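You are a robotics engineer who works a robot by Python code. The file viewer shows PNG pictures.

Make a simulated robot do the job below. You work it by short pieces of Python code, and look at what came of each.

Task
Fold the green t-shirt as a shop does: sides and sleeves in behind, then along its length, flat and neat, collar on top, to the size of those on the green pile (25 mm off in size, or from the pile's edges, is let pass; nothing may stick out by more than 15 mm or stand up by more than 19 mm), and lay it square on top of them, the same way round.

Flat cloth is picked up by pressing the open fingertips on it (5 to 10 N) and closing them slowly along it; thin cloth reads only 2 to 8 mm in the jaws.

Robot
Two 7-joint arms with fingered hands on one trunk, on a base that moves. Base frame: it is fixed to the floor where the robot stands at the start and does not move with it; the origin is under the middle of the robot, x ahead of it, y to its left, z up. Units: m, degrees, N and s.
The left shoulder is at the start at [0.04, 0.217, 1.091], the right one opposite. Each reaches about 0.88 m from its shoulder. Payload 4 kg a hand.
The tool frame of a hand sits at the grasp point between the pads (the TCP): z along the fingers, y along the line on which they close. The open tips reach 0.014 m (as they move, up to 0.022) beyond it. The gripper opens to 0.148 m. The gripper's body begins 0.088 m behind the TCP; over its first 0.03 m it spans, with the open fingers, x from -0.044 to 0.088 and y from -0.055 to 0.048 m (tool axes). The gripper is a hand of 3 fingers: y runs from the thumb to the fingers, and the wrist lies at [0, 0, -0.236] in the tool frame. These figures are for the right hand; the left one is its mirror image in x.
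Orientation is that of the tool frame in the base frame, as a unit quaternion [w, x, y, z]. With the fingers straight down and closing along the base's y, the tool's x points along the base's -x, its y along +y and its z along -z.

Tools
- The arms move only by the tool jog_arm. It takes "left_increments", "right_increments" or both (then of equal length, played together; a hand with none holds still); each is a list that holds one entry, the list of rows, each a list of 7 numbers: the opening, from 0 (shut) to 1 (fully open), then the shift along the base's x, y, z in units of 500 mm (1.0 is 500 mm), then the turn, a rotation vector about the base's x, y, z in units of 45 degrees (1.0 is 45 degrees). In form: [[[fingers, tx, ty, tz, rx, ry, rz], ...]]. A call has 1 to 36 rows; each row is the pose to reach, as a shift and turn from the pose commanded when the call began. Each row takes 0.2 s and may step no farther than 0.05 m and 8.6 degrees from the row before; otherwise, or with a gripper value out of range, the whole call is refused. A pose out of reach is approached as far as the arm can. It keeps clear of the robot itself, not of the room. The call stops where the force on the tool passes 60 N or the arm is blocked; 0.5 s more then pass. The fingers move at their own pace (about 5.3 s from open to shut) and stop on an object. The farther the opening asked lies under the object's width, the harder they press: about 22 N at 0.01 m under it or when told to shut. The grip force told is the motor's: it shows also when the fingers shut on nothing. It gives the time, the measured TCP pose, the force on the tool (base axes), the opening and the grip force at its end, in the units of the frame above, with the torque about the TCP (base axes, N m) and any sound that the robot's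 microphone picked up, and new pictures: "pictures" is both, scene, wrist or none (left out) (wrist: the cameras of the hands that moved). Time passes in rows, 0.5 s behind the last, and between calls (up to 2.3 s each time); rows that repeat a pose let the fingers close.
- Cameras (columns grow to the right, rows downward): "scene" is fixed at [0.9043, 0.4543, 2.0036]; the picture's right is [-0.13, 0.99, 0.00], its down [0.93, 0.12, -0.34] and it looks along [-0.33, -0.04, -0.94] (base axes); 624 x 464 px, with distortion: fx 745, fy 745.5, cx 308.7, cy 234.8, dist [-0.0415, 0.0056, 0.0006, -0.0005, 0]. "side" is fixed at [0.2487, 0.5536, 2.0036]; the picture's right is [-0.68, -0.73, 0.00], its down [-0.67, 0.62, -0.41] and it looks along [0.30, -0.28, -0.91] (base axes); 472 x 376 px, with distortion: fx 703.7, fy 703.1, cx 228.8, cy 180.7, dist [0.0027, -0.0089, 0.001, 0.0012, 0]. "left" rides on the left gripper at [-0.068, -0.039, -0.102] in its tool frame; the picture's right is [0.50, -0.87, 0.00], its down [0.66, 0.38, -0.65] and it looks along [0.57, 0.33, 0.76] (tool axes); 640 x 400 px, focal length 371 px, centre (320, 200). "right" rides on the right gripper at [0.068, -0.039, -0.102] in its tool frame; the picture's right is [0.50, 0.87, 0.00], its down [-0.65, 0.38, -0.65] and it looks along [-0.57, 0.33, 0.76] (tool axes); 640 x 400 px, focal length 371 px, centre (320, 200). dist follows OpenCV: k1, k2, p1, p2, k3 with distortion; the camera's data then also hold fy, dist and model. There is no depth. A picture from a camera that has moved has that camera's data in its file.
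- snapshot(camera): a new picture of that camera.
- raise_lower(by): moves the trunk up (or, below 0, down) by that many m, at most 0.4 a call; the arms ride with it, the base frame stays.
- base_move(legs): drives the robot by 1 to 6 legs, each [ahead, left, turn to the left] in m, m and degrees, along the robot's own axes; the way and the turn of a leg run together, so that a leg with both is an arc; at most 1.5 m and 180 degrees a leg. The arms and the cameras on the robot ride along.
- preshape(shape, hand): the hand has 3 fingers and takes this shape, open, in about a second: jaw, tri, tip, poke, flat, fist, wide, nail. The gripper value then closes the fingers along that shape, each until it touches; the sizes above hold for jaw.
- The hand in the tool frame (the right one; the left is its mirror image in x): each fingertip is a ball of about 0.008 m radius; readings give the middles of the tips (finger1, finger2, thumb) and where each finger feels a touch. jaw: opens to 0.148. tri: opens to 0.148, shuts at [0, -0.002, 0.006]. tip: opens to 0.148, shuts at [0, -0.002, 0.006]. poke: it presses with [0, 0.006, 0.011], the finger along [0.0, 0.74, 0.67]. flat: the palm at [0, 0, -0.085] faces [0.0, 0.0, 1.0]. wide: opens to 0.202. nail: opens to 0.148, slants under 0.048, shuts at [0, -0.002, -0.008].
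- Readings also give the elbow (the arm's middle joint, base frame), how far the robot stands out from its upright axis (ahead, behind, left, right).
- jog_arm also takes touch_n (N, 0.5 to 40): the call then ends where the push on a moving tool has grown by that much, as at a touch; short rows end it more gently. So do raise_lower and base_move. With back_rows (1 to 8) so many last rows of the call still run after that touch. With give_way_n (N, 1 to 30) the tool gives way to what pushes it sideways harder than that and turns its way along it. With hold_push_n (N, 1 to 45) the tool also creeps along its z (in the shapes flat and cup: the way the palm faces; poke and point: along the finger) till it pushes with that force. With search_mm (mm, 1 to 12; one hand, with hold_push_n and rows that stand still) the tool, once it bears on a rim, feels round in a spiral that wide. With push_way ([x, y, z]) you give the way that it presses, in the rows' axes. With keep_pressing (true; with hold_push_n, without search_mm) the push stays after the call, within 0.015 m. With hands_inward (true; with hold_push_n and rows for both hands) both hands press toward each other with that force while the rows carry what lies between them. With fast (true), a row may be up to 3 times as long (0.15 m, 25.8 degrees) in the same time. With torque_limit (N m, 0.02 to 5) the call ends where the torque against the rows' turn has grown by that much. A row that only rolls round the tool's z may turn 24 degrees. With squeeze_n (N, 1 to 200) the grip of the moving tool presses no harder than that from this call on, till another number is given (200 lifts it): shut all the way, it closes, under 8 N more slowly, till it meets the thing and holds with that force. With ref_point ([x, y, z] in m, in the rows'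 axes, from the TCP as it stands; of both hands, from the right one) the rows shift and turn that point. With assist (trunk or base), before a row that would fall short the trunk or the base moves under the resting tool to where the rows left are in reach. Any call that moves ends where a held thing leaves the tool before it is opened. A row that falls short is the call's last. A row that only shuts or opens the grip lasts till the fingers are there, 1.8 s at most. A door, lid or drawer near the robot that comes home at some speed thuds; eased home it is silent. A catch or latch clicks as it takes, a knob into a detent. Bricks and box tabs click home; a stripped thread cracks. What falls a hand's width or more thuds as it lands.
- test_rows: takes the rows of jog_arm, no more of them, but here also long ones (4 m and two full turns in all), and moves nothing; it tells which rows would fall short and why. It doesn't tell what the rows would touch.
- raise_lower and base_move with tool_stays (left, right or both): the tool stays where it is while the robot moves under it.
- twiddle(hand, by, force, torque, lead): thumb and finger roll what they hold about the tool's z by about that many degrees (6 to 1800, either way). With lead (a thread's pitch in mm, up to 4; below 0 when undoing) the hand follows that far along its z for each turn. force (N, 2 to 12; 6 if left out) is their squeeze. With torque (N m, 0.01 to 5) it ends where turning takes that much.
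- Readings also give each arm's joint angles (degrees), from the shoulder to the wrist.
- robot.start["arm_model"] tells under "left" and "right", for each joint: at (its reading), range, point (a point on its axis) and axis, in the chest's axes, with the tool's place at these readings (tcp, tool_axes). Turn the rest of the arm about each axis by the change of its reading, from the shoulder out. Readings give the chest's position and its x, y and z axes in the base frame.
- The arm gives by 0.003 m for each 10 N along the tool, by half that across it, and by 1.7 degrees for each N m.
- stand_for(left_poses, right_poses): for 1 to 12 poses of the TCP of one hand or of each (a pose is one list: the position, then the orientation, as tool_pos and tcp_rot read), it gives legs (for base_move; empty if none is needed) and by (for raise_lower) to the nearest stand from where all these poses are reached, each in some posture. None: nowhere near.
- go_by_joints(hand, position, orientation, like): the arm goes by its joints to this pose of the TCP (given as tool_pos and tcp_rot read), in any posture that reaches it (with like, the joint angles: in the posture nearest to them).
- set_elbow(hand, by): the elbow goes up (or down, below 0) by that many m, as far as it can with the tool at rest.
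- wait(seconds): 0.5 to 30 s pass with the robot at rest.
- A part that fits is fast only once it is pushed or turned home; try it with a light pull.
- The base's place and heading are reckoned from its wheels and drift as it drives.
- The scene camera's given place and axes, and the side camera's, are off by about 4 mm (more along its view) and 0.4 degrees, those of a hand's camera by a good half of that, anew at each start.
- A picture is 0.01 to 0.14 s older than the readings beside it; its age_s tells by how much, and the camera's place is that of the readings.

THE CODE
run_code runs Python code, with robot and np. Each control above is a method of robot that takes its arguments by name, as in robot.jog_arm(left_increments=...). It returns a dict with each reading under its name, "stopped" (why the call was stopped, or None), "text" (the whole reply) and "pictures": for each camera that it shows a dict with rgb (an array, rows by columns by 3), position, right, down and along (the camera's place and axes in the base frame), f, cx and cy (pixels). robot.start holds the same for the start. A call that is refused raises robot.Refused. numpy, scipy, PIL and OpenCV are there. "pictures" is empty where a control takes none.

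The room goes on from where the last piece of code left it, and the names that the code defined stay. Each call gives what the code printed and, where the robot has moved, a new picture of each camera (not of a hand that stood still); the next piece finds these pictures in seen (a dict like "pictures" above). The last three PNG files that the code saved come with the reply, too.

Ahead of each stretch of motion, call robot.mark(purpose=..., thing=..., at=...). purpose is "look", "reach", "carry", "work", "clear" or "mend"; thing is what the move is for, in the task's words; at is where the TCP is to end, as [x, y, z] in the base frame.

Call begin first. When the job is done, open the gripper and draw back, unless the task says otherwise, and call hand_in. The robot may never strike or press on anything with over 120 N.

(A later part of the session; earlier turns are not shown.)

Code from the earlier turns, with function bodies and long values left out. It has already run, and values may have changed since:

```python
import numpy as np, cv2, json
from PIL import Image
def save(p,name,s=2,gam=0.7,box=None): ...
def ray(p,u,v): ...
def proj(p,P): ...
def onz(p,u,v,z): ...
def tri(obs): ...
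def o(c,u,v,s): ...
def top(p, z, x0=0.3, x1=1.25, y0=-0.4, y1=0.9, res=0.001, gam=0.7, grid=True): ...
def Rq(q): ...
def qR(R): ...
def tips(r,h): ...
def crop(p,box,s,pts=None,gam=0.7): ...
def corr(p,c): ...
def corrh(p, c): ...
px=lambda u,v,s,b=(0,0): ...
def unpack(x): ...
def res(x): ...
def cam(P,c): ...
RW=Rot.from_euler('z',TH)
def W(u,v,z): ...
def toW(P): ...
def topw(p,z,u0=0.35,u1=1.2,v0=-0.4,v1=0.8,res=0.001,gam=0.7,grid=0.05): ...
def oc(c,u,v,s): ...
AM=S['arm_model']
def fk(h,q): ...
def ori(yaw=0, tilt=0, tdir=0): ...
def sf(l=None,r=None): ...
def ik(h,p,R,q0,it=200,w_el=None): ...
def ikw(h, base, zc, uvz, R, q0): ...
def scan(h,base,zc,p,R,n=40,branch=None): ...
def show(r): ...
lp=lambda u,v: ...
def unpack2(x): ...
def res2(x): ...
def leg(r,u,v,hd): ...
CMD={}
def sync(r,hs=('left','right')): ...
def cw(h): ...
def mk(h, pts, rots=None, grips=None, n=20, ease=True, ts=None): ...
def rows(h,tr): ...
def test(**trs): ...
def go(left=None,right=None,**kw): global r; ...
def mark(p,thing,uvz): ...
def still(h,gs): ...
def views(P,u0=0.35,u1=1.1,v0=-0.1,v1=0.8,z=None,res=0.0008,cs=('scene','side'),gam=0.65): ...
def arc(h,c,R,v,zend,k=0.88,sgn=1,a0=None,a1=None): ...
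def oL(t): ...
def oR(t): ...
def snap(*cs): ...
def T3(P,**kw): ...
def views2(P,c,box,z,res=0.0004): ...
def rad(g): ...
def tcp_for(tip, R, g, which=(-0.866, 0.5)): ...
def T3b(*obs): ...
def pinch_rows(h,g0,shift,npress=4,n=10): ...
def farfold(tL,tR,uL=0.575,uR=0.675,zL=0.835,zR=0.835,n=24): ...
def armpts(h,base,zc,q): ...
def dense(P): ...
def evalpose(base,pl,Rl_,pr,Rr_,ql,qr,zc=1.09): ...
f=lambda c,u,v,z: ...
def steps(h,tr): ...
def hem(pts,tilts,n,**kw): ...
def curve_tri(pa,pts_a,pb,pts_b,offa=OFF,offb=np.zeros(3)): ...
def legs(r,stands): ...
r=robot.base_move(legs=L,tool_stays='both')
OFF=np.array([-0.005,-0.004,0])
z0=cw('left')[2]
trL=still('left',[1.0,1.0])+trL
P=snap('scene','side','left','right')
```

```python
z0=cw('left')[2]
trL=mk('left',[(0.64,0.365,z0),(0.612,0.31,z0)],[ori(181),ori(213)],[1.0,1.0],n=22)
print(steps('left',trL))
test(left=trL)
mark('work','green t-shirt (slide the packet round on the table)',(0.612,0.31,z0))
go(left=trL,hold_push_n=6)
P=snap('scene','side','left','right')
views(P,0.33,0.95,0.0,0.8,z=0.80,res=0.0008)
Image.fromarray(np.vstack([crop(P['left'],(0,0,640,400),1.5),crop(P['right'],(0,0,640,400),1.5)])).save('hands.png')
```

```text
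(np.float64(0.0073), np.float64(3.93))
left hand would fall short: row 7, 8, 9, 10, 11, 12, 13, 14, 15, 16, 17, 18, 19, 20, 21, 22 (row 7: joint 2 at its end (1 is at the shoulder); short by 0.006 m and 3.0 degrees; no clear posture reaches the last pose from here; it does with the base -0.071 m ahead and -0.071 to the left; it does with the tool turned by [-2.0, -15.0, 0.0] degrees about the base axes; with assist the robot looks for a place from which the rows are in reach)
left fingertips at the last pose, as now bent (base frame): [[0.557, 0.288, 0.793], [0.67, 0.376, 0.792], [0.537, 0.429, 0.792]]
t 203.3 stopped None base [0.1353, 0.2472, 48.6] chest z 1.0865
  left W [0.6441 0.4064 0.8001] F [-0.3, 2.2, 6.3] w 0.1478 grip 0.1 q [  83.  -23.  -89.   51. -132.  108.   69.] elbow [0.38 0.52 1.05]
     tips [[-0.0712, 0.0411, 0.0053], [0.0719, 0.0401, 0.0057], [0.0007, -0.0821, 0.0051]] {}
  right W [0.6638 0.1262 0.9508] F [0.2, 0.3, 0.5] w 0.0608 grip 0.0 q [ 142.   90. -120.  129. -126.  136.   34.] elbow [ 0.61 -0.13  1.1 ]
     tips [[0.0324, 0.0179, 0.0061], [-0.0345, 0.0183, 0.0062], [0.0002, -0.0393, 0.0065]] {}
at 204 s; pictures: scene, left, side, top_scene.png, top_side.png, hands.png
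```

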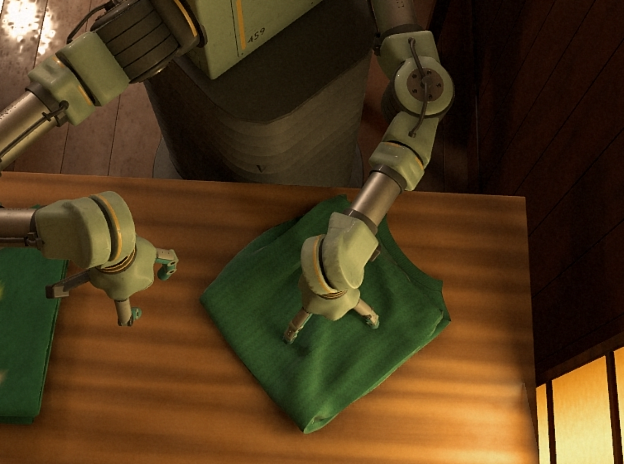

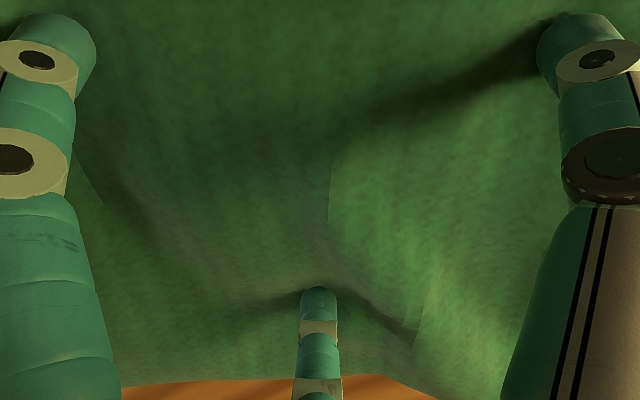

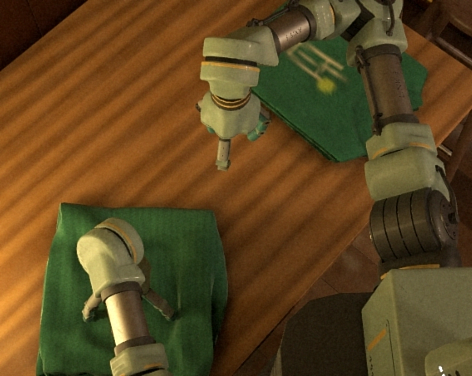

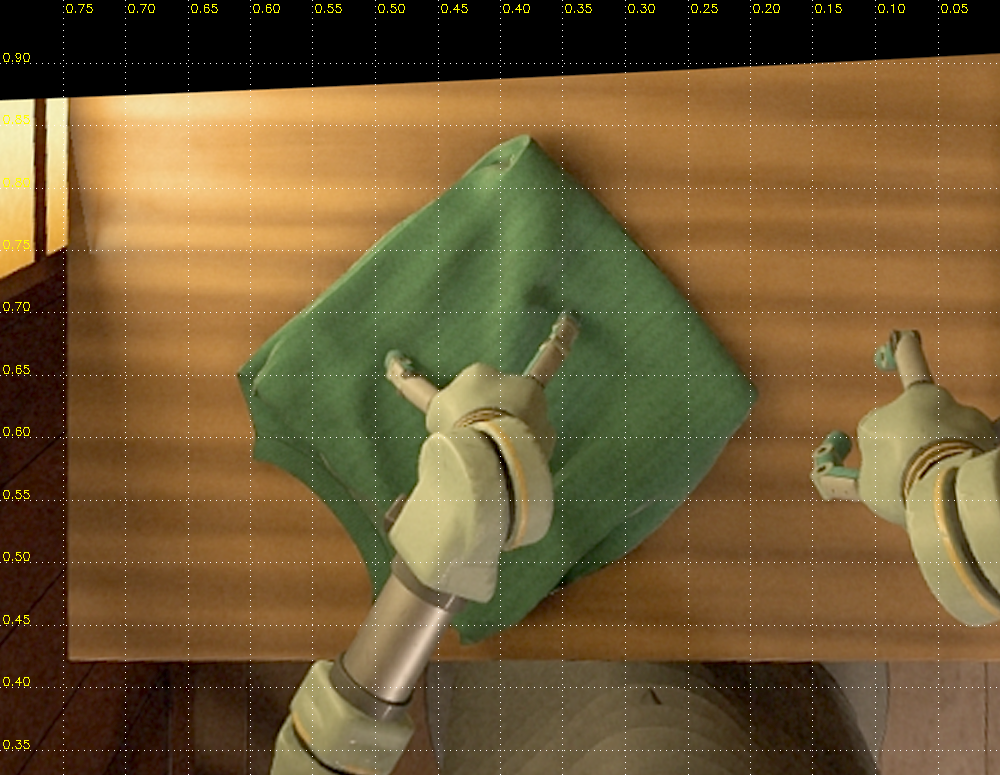

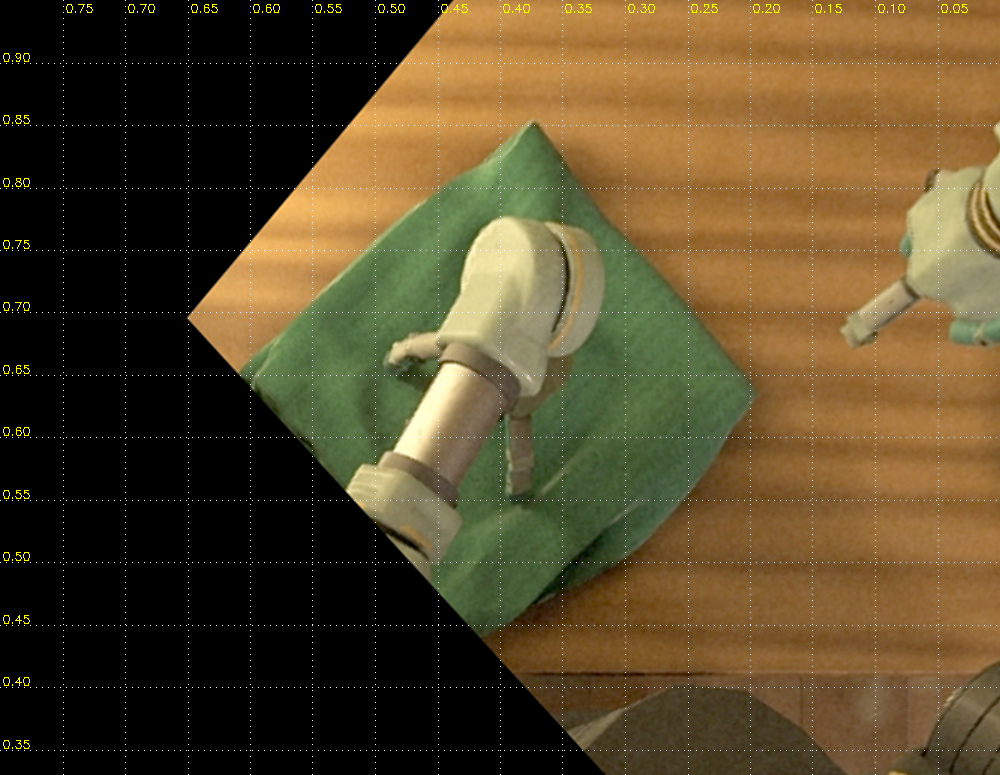

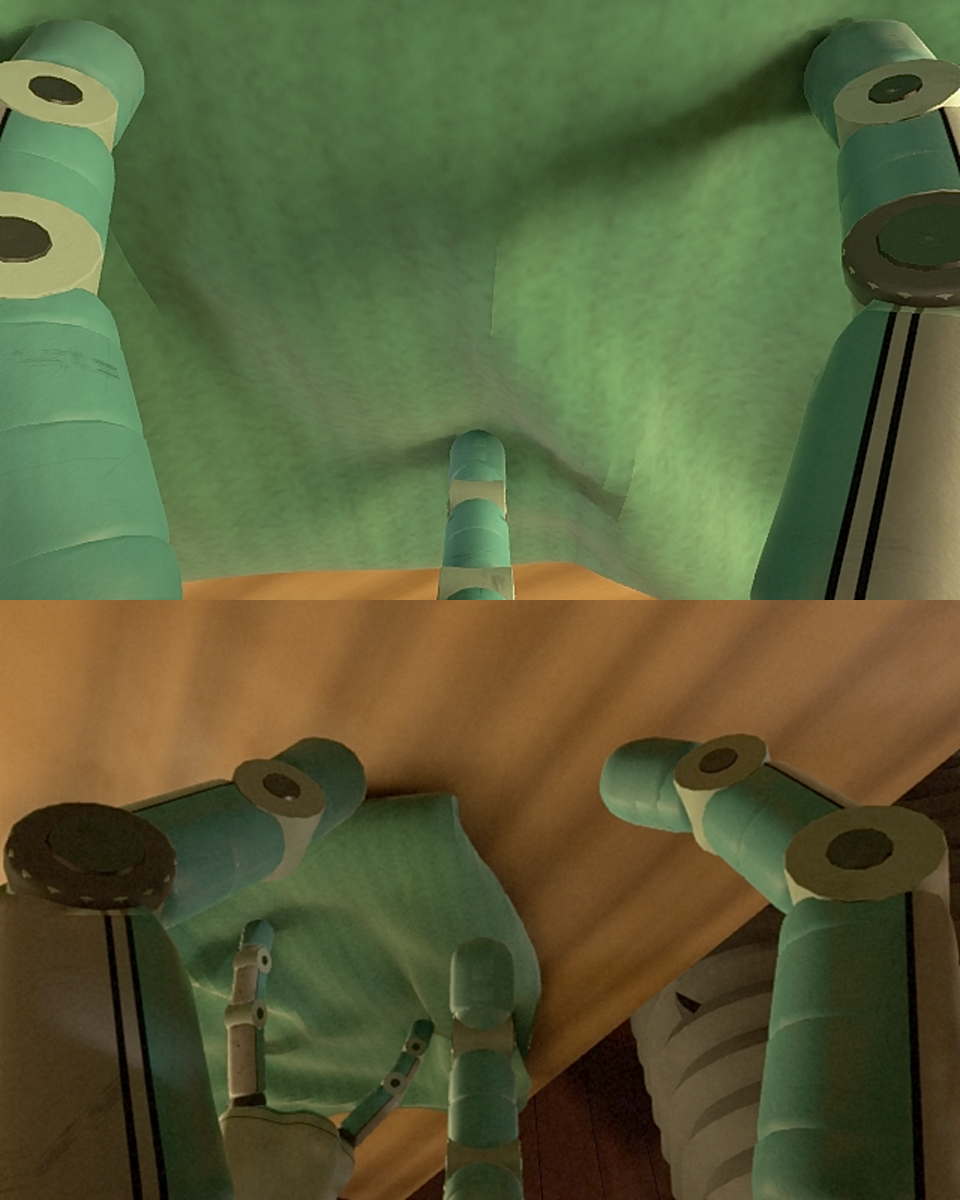

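```python
am=robot.start['arm_model']
print([j['range'] for j in am['left']['joints']] if 'joints' in am['left'] else am['left'].keys())
print({k:v for k,v in r.items() if 'stands' in k or 'out' in k or 'ahead' in k})
print(r.keys())
R=CMD['left'][1]; y=(RW.inv()*R).apply([0,1,0]); print('yaw',np.degrees(np.arctan2(y[1],y[0]))-90)
```

```text
dict_keys(['at', 'range', 'point', 'axis', 'slides', 'tcp', 'tool_axes'])
{'left hand out of reach, approached as far as the arm can': 'row 7 (row 7: joint 2 at its end (1 is at the shoulder); short by 0.006 m and 3.0 degrees)', "left joints allow a turn about the tool's z of": [240.0, -100.0], 'stands out': [0.55, 0.28, 0.29, 0.65]}
dict_keys(['stopped', 'text', 't', 'left_tool_pos', 'left_tcp_rot', 'left_force', 'left_wrist_torque', 'left_gripper_width', 'left_finger_force', 'left_shape', 'left_fingertips', 'left_joint angles', 'left_elbow', 'left hand out of reach, approached as far as the arm can', 'right_tool_pos', 'right_tcp_rot', 'right_force', 'right_wrist_torque', 'right_gripper_width', 'right_finger_force', 'right_shape', 'right_fingertips', 'right_joint angles', 'right_elbow', "left joints allow a turn about the tool's z of", 'trunk travel left (down, up)', 'robot x, y, heading', 'stands out', 'chest position', 'chest axes', 'pictures'])
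yaw -196.89787864392048
at 204 s; pictures: none, as the robot has not moved
```

```python
print(AM['left']['range'],AM['right']['range'])
ql=np.array(r['left_joint angles']);qr=np.array(r['right_joint angles'])
pl=cw('left')
for base in [(0.152,0.232,44),(0.13,0.24,22),(0.10,0.25,0)]:
    ql,e,el=ikw('left',base,1.087,pl,CMD['left'][1],ql);print(base,ql.round(),round(e,4),el.round(2))
for p,y in [((0.63,0.35,0.8),187),((0.61,0.30,0.8),211)]:
    ql,e,el=ikw('left',base,1.087,p,ori(y),ql);print(p,y,ql.round(),round(e,4),el.round(2))
Image.fromarray(np.hstack([crop(P['side'],(20,180,260,376),4),])).save('a.png')
```

```text
[[-66.0, 170.0], [-23.0, 147.0], [-147.0, 147.0], [2.0, 144.0], [-164.0, 164.0], [-164.0, 164.0], [-172.0, 172.0]] [[-66.0, 170.0], [-23.0, 147.0], [-147.0, 147.0], [2.0, 144.0], [-164.0, 164.0], [-164.0, 164.0], [-172.0, 172.0]]
(0.152, 0.232, 44) [  82.  -23.  -89.   51. -132.  107.   69.] 0.0 [0.38 0.52 1.05]
(0.13, 0.24, 22) [  81.    4.  -86.   74. -135.  110.   85.] 0.0 [0.43 0.59 1.04]
(0.1, 0.25, 0) [  79.   30.  -83.   90. -136.  112.   95.] 0.0 [0.47 0.62 1.03]
(0.63, 0.35, 0.8) 187 [  77.   24.  -79.   89. -141.  117.  122.] 0.0 [0.48 0.59 1.02]
(0.61, 0.3, 0.8) 211 [  74.   18.  -75.   91. -148.  123.  148.] 0.0 [0.49 0.55 1.  ]
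at 204 s; pictures: a.png
```

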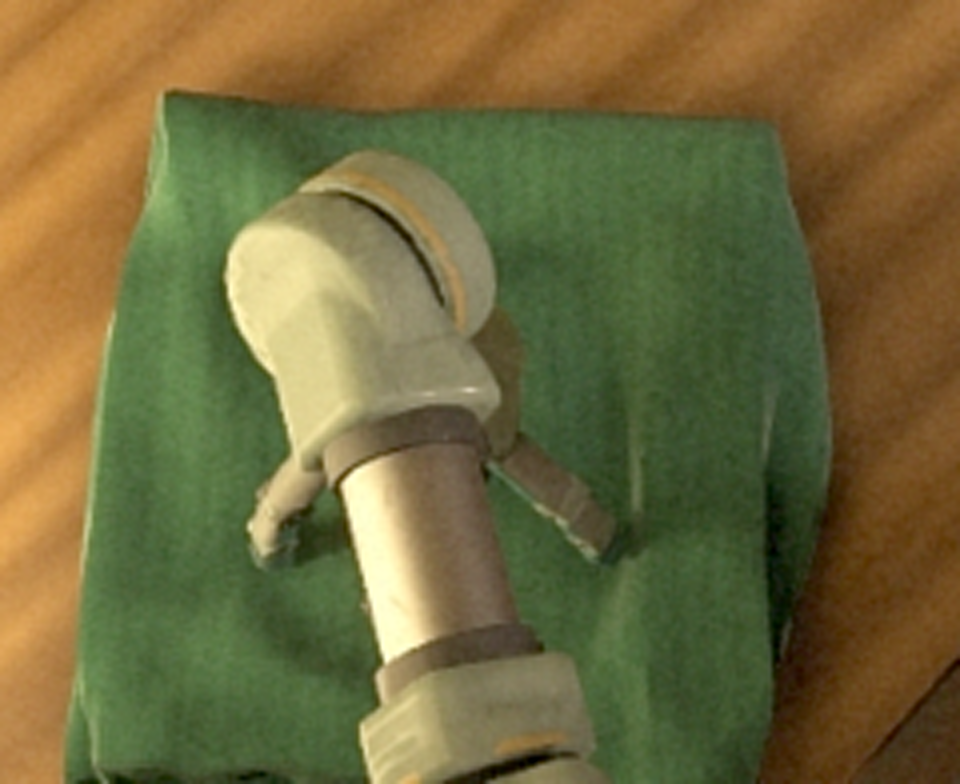

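```python
mark('work','green t-shirt (slide the packet round on the table)',(0.612,0.31,0.796))
lg=legs(r,[(0.04,0.25,0)]);print(lg)
r=robot.base_move(legs=lg,tool_stays='left');sync(r);show(r)
z0=cw('left')[2]
trL=mk('left',[(0.632,0.355,z0),(0.612,0.31,z0)],[ori(188),ori(213)],[1.0,1.0],n=17)
print(steps('left',trL))
test(left=trL)
```

```text
[[-0.09798169121660749, 0.06045622485140735, -43.75]]
t 211.3 stopped None base [0.0184, 0.2577, 4.9] chest z 1.0864
  left W [0.6424 0.4012 0.8   ] F [0.8, -1.6, 4.8] w 0.147 grip 0.0 q [  83.   23.  -86.   71. -131.  108.   86.] elbow [0.43 0.59 1.05]
     tips [[-0.0712, 0.0411, 0.0053], [0.0704, 0.0404, 0.0046], [0.0007, -0.0821, 0.0051]] {}
  right W [ 0.3308 -0.1758  0.9506] F [0.2, 0.3, -0.1] w 0.0608 grip 0.0 q [ 142.   90. -120.  129. -127.  136.   34.] elbow [ 0.11 -0.32  1.1 ]
     tips [[0.0324, 0.0179, 0.0061], [-0.0345, 0.0183, 0.0062], [0.0002, -0.0393, 0.0065]] {}
(np.float64(0.007), np.float64(4.14))
every row is in reach
left fingertips at the last pose, as now bent (base frame): [[0.557, 0.289, 0.794], [0.669, 0.376, 0.795], [0.538, 0.43, 0.794]]
at 212 s; pictures: scene, right, left, side
```

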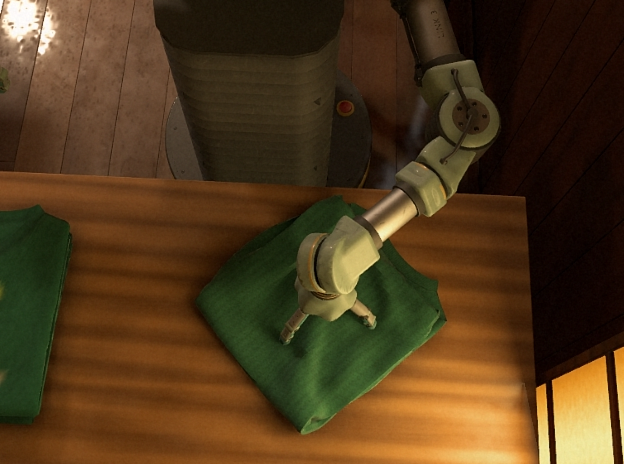

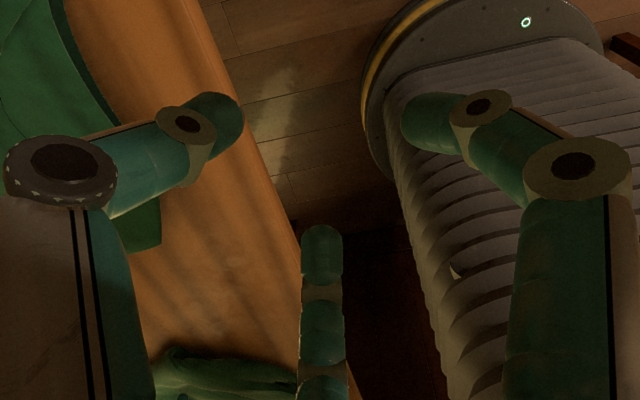

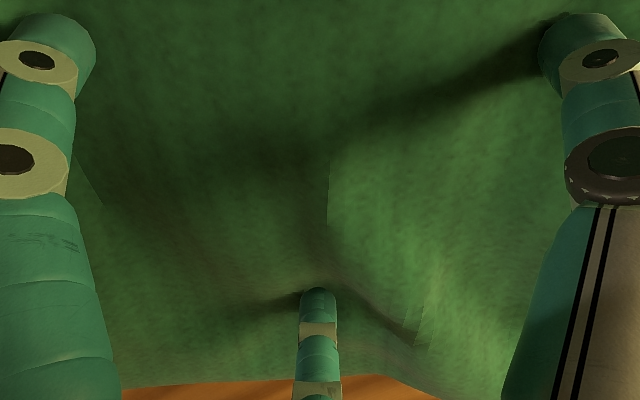

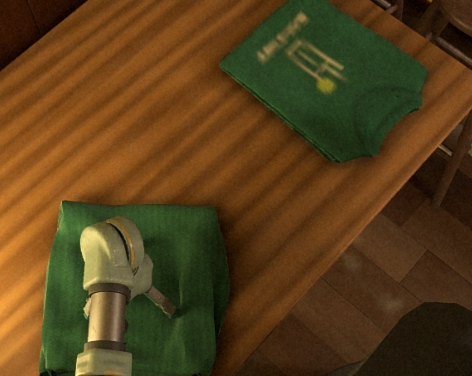

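```python
go(left=trL,hold_push_n=6)
P=snap('scene','side','left','right')
views(P,0.33,0.90,0.0,0.6,z=0.795,res=0.0006)
Image.fromarray(np.vstack([crop(P['left'],(0,0,640,400),1.5),crop(P['right'],(0,0,640,400),1.5)])).save('hands.png')
```

```text
t 218.0 stopped None base [0.0184, 0.2577, 4.9] chest z 1.0864
  left W [0.6182 0.315  0.7999] F [1.8, 1.3, 5.8] w 0.1474 grip 0.1 q [  79.   14.  -79.   73. -142.  116.  142.] elbow [0.44 0.53 1.02]
     tips [[-0.0712, 0.0411, 0.0053], [0.0707, 0.0409, 0.0053], [-0.0001, -0.081, 0.0059]] {}
  right W [ 0.3309 -0.1757  0.9507] F [0.1, 0.2, -0.1] w 0.0608 grip 0.1 q [ 142.   90. -120.  129. -127.  136.   34.] elbow [ 0.11 -0.32  1.1 ]
     tips [[0.0324, 0.0179, 0.0061], [-0.0345, 0.0183, 0.0062], [0.0002, -0.0393, 0.0065]] {}
at 219 s; pictures: scene, left, side, top_scene.png, top_side.png, hands.png
```

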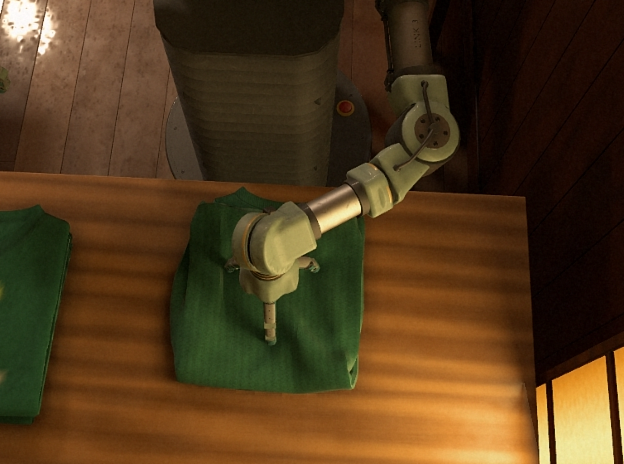

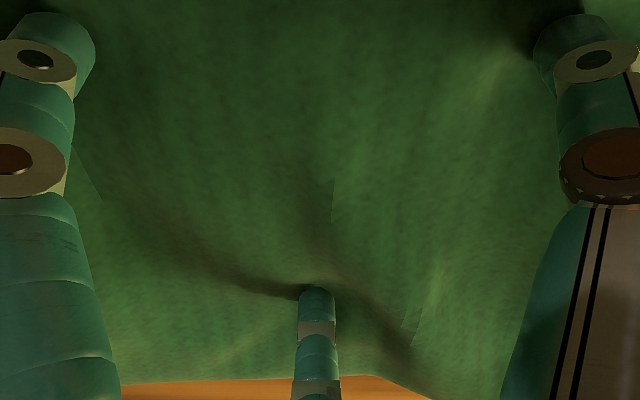

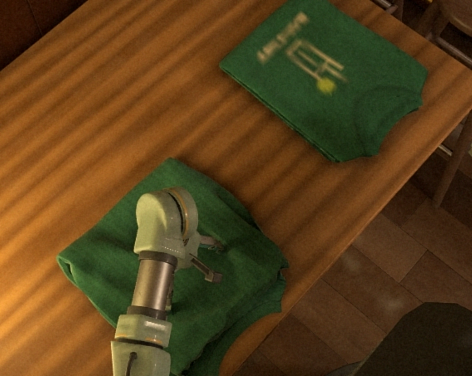

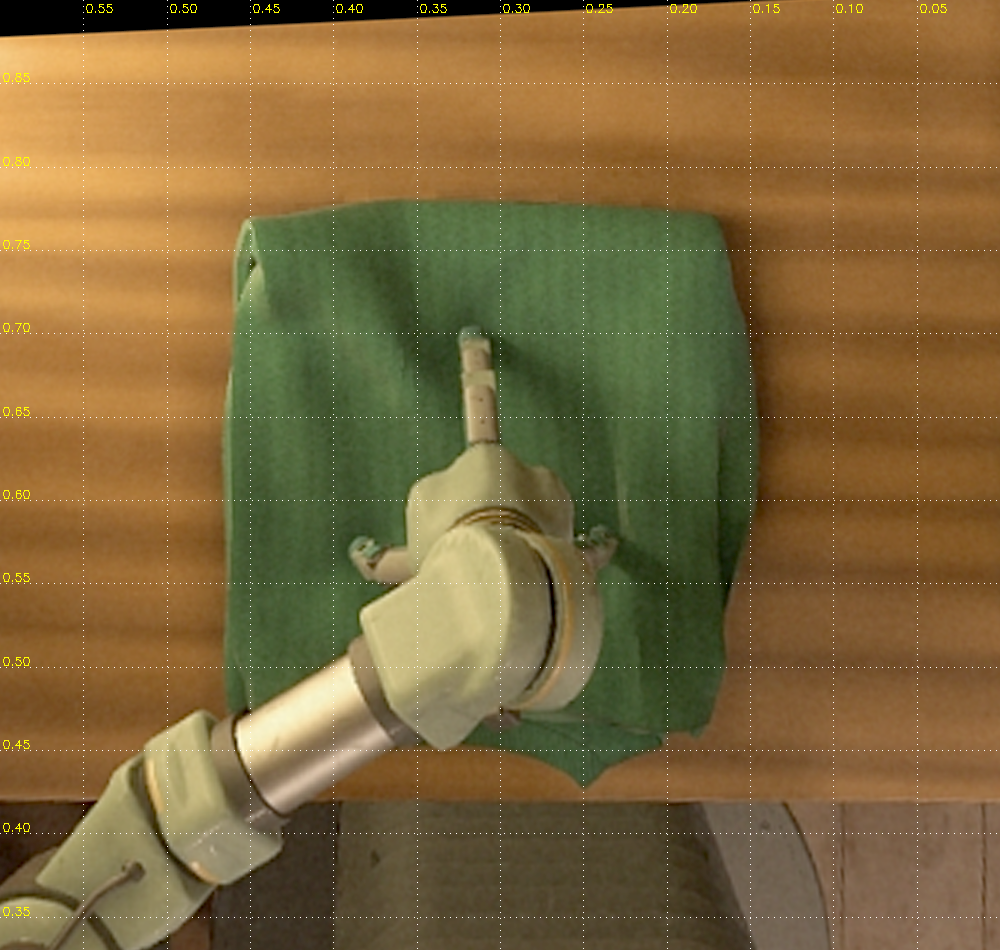

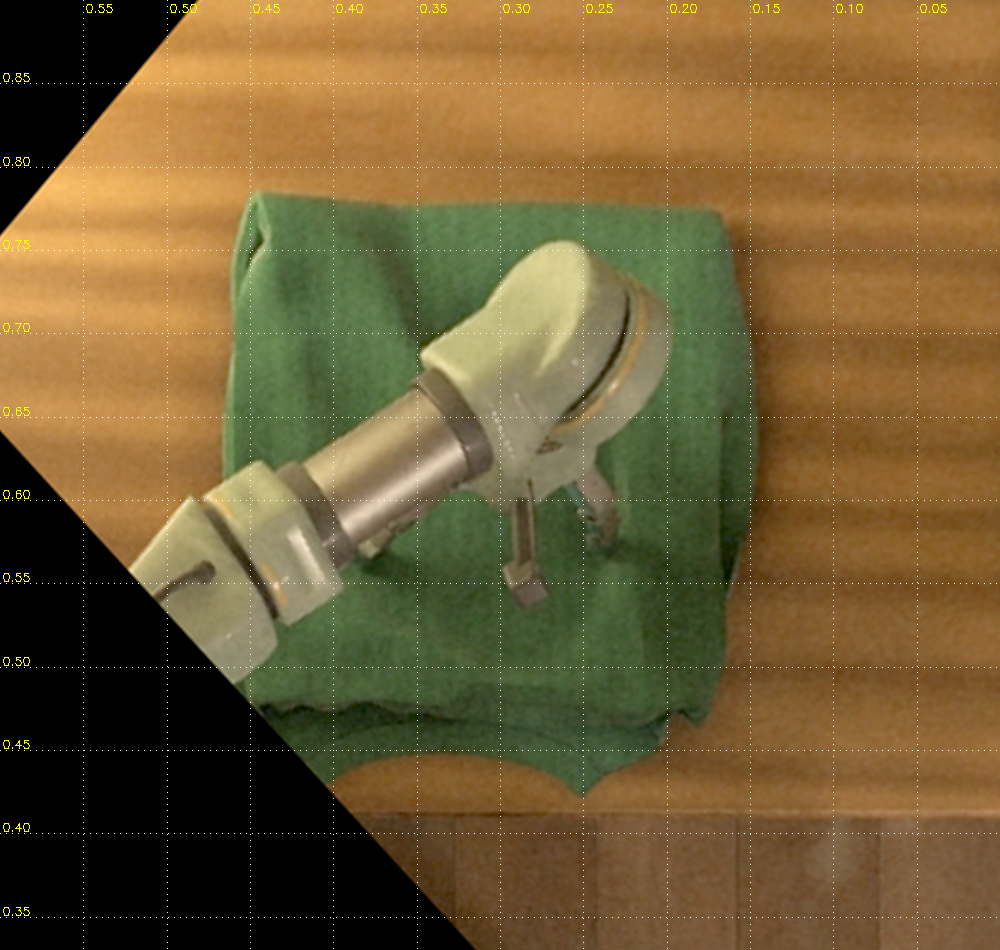

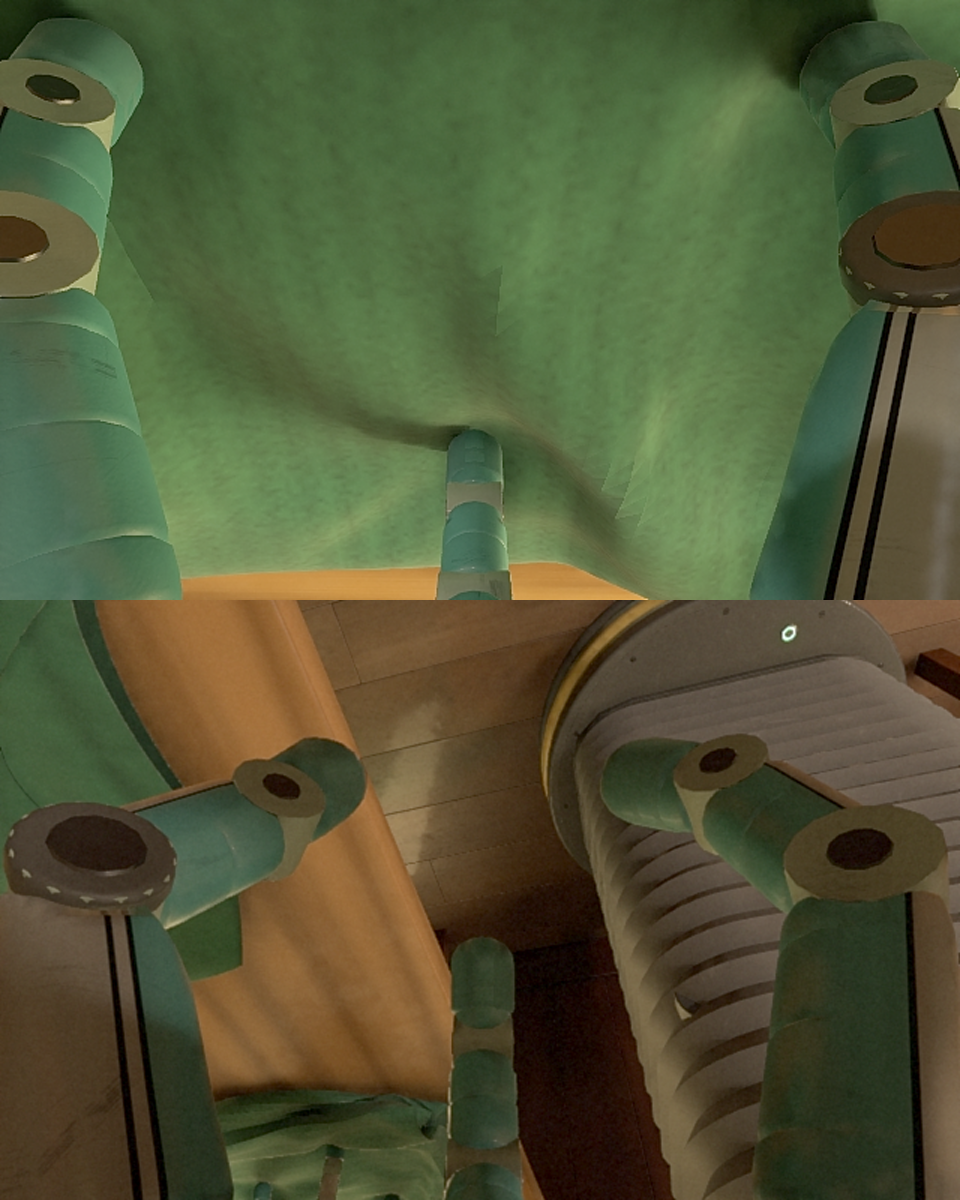

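```python
RA=ori(10,18,40);pA=(0.42,0.115,0.84)
trR=mk('right',[(0.39,-0.02,0.92),pA],[ori(45,6,40),RA],[0.8,1.0],n=18)
print(steps('right',trR));test(right=trR)
base=(0.04,0.25,0)
q,e,el=ikw('right',base,1.087,pA,RA,np.array(r['right_joint angles']));print(q.round(),e,el)
print(cw('left'))
```

```text
(np.float64(0.0237), np.float64(5.58))
every row is in reach
right fingertips at the last pose, as now bent (base frame): [[0.379, 0.167, 0.829], [0.441, 0.182, 0.847], [0.425, 0.119, 0.829]]
[ 103.   44. -113.  141. -132.   76.  160.] 8.274146052388403e-06 [ 0.3615 -0.1998  1.1433]
[0.6132 0.311  0.7999]
at 219 s; pictures: scene, side
```

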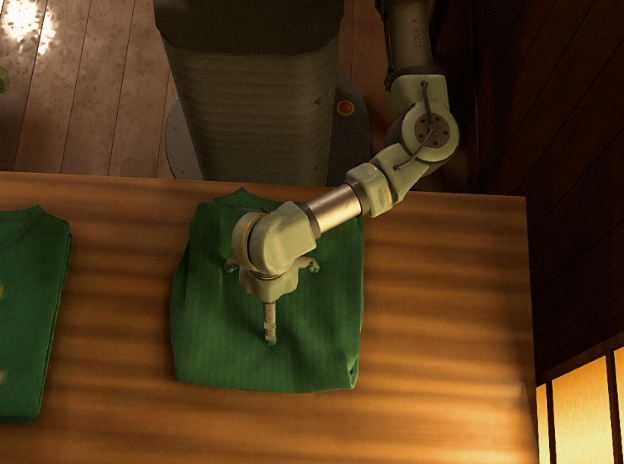

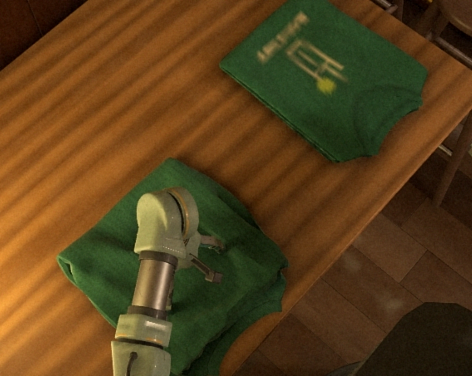

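```python
mark('reach','green t-shirt (hem corner)',pA)
go(right=trR)
P=snap('scene','side','left','right')
Image.fromarray(crop(P['right'],(0,0,640,400),2,gam=0.6)).save('a.png')
```

```text
t 223.4 stopped None base [0.0184, 0.2577, 4.9] chest z 1.0865
  left W [0.6179 0.3144 0.7995] F [1.2, 1.2, 6.8] w 0.1466 grip 0.1 q [  79.   14.  -79.   73. -142.  116.  142.] elbow [0.44 0.53 1.02]
     tips [[-0.0716, 0.041, 0.0045], [0.0712, 0.041, 0.0064], [-0.0001, -0.081, 0.0059]] {}
  right W [0.4247 0.1194 0.8405] F [-1.4, 0.3, 0.1] w 0.1474 grip 0.1 q [  99.   45. -106.  140. -133.   82.  155.] elbow [ 0.36 -0.2   1.12]
     tips [[0.0708, 0.0407, 0.0063], [-0.0715, 0.0413, 0.0061], [0.0003, -0.0822, 0.006]] {}
at 224 s; pictures: scene, right, side, a.png
```

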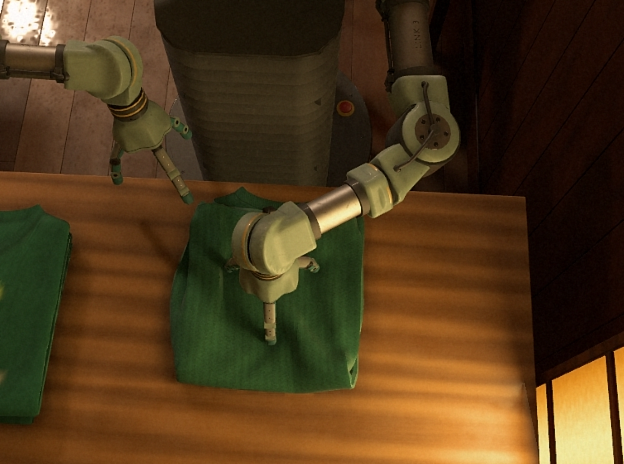

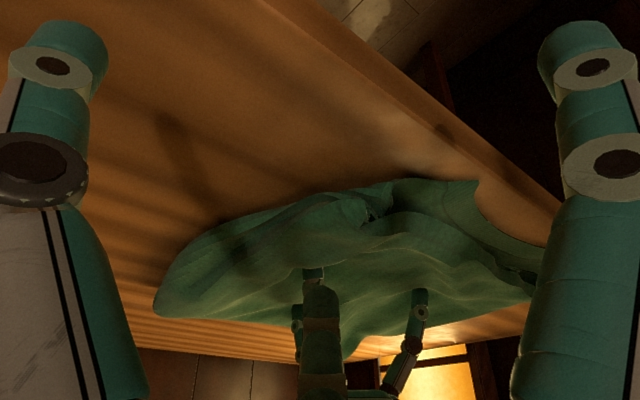

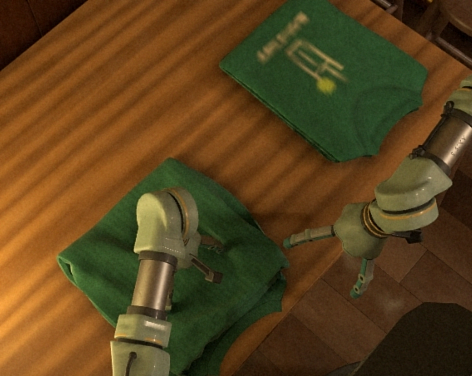

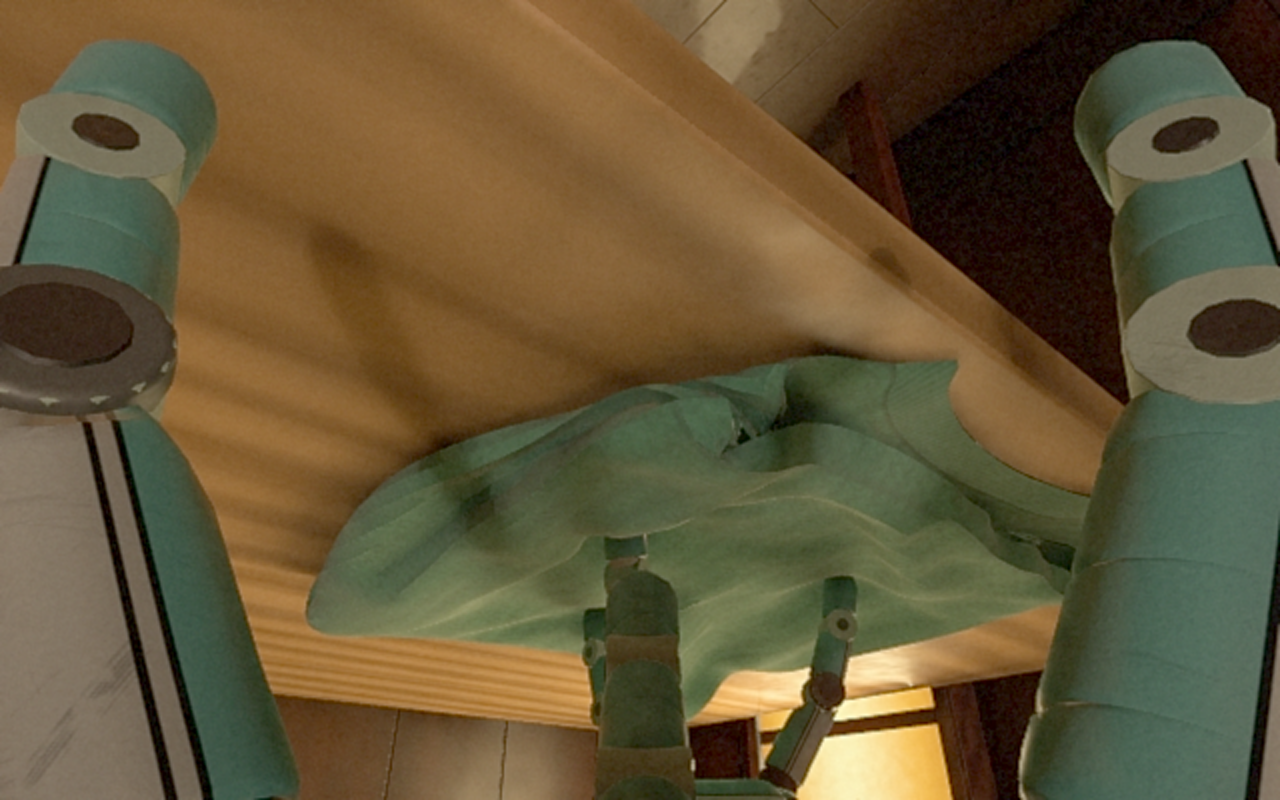

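```python
def avg(c,n=6):
    ps=[robot.snapshot(camera=c)['pictures'][c] for _ in range(n)]
    p=dict(ps[0]);p['rgb']=np.mean([q['rgb'].astype(float) for q in ps],0).round().astype(np.uint8);return p
pR=avg('right',4)
def enh(im,s):
    g=im.astype(np.float32);lo,hi=np.percentile(g[...,1],[0.5,99.5]);g=np.clip((g-lo*0.6)/(hi-lo*0.6),0,1)**0.75
    return cv2.resize((255*g).astype(np.uint8),None,fx=s,fy=s,interpolation=cv2.INTER_CUBIC)
Image.fromarray(enh(pR['rgb'][165:340,145:500][::-1,::-1],4)).save('a.png')
Image.fromarray(enh(pR['rgb'][168:270,270:450][::-1,::-1],8)).save('b.png')
print(r['t'])
```

```text
223.4
at 224 s; pictures: a.png, b.png
```

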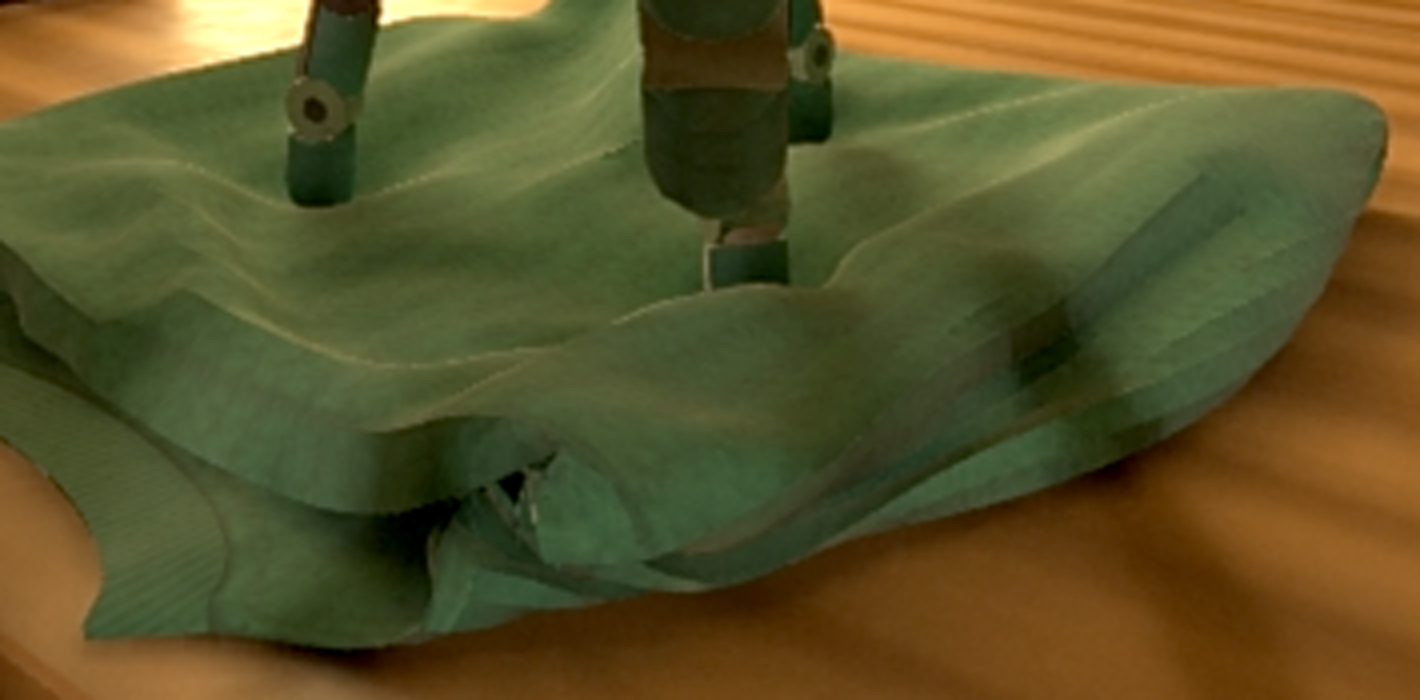

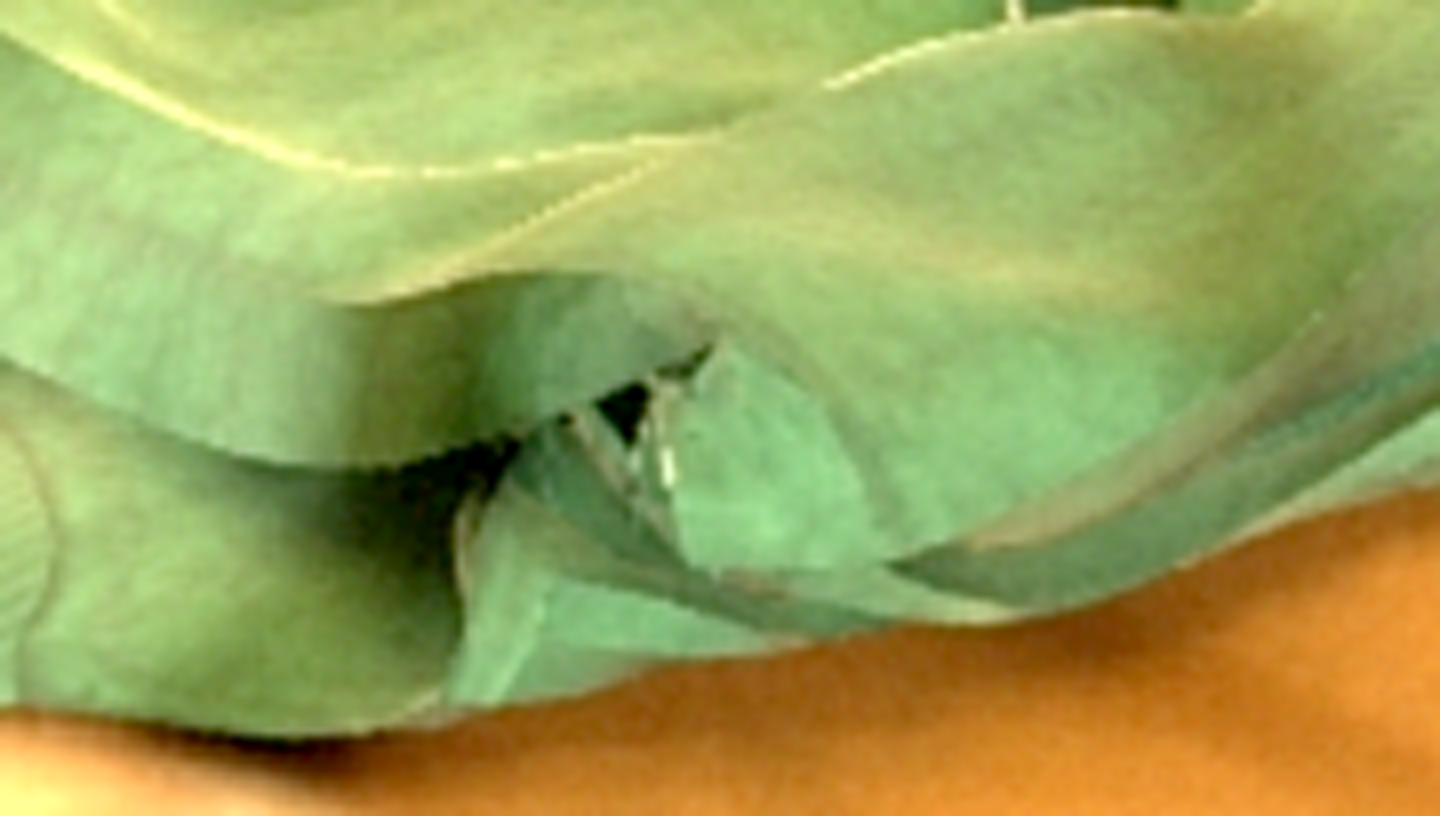

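```python
def ok(**trs):
    x=robot.test_rows(**{h+'_increments':rows(h,t) for h,t in trs.items()})
    good='every row is in reach' in x['text'] and 'fall short' not in x['text']
    if not good: print(x['text'])
    for h,t in trs.items():
        s=steps(h,t)
        if s[0]>0.05 or s[1]>8.6: print('steps',h,s);good=False
    return good
z0=cw('left')[2]
trL=mk('left',[(0.635,0.375,z0),(0.63,0.45,z0),(0.597,0.515,z0)],[ori(182),ori(151),ori(119)],[1,1,1],n=28)
print(steps('left',trL),ok(left=trL))
ql=np.array(r['left_joint angles'])
for t in trL[3::4]:
    ql,e,el=ikw('left',(0.04,0.25,0),1.087,t[0],t[1],ql);print(ql.round(),round(e,4),el.round(2))
```

```text
(np.float64(0.0104), np.float64(4.26)) True
[  79.   16.  -81.   72. -139.  113.  132.] 0.0 [0.44 0.54 1.03]
[  81.   19.  -83.   70. -136.  111.  115.] 0.0 [0.43 0.55 1.04]
[  82.   23.  -85.   72. -132.  108.   97.] 0.0 [0.43 0.58 1.04]
[  83.   29.  -88.   74. -129.  106.   79.] 0.0 [0.42 0.61 1.05]
[  84.   33.  -90.   77. -126.  104.   62.] 0.0 [0.4  0.64 1.06]
[  85.   38.  -92.   82. -125.  102.   49.] 0.0 [0.39 0.67 1.06]
[  86.   41.  -93.   85. -124.  101.   41.] 0.0 [0.38 0.68 1.07]
at 224 s; pictures: scene, side
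```

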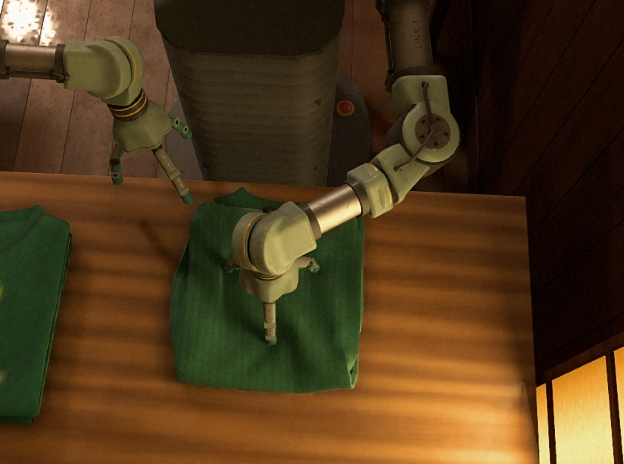

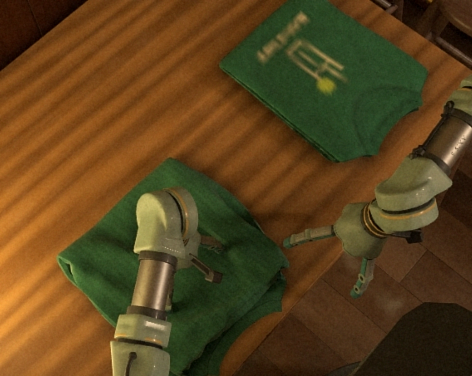

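```python
mark('mend','green t-shirt (turn the packet back to re-lay the bunched hem half)',(0.597,0.515,z0))
go(left=trL,hold_push_n=6)
P=snap('scene','side','left','right')
views(P,0.35,0.85,0.2,0.8,z=0.795,res=0.0006)
```

```text
t 230.6 stopped None base [0.0184, 0.2577, 4.9] chest z 1.0865
  left W [0.6019 0.5178 0.8001] F [1.2, -1.5, 5.2] w 0.1474 grip 0.0 q [  87.   41.  -93.   85. -124.  101.   43.] elbow [0.38 0.69 1.07]
     tips [[-0.0716, 0.041, 0.0045], [0.0712, 0.041, 0.0064], [-0.0001, -0.081, 0.0059]] {}
  right W [0.4247 0.1197 0.8406] F [-1.6, 0.2, 0.4] w 0.1474 grip 0.0 q [  99.   46. -106.  140. -133.   82.  155.] elbow [ 0.36 -0.2   1.12]
     tips [[0.0708, 0.0407, 0.0063], [-0.0715, 0.0413, 0.0061], [0.0003, -0.0822, 0.006]] {}
at 231 s; pictures: scene, left, side, top_scene.png, top_side.png
```

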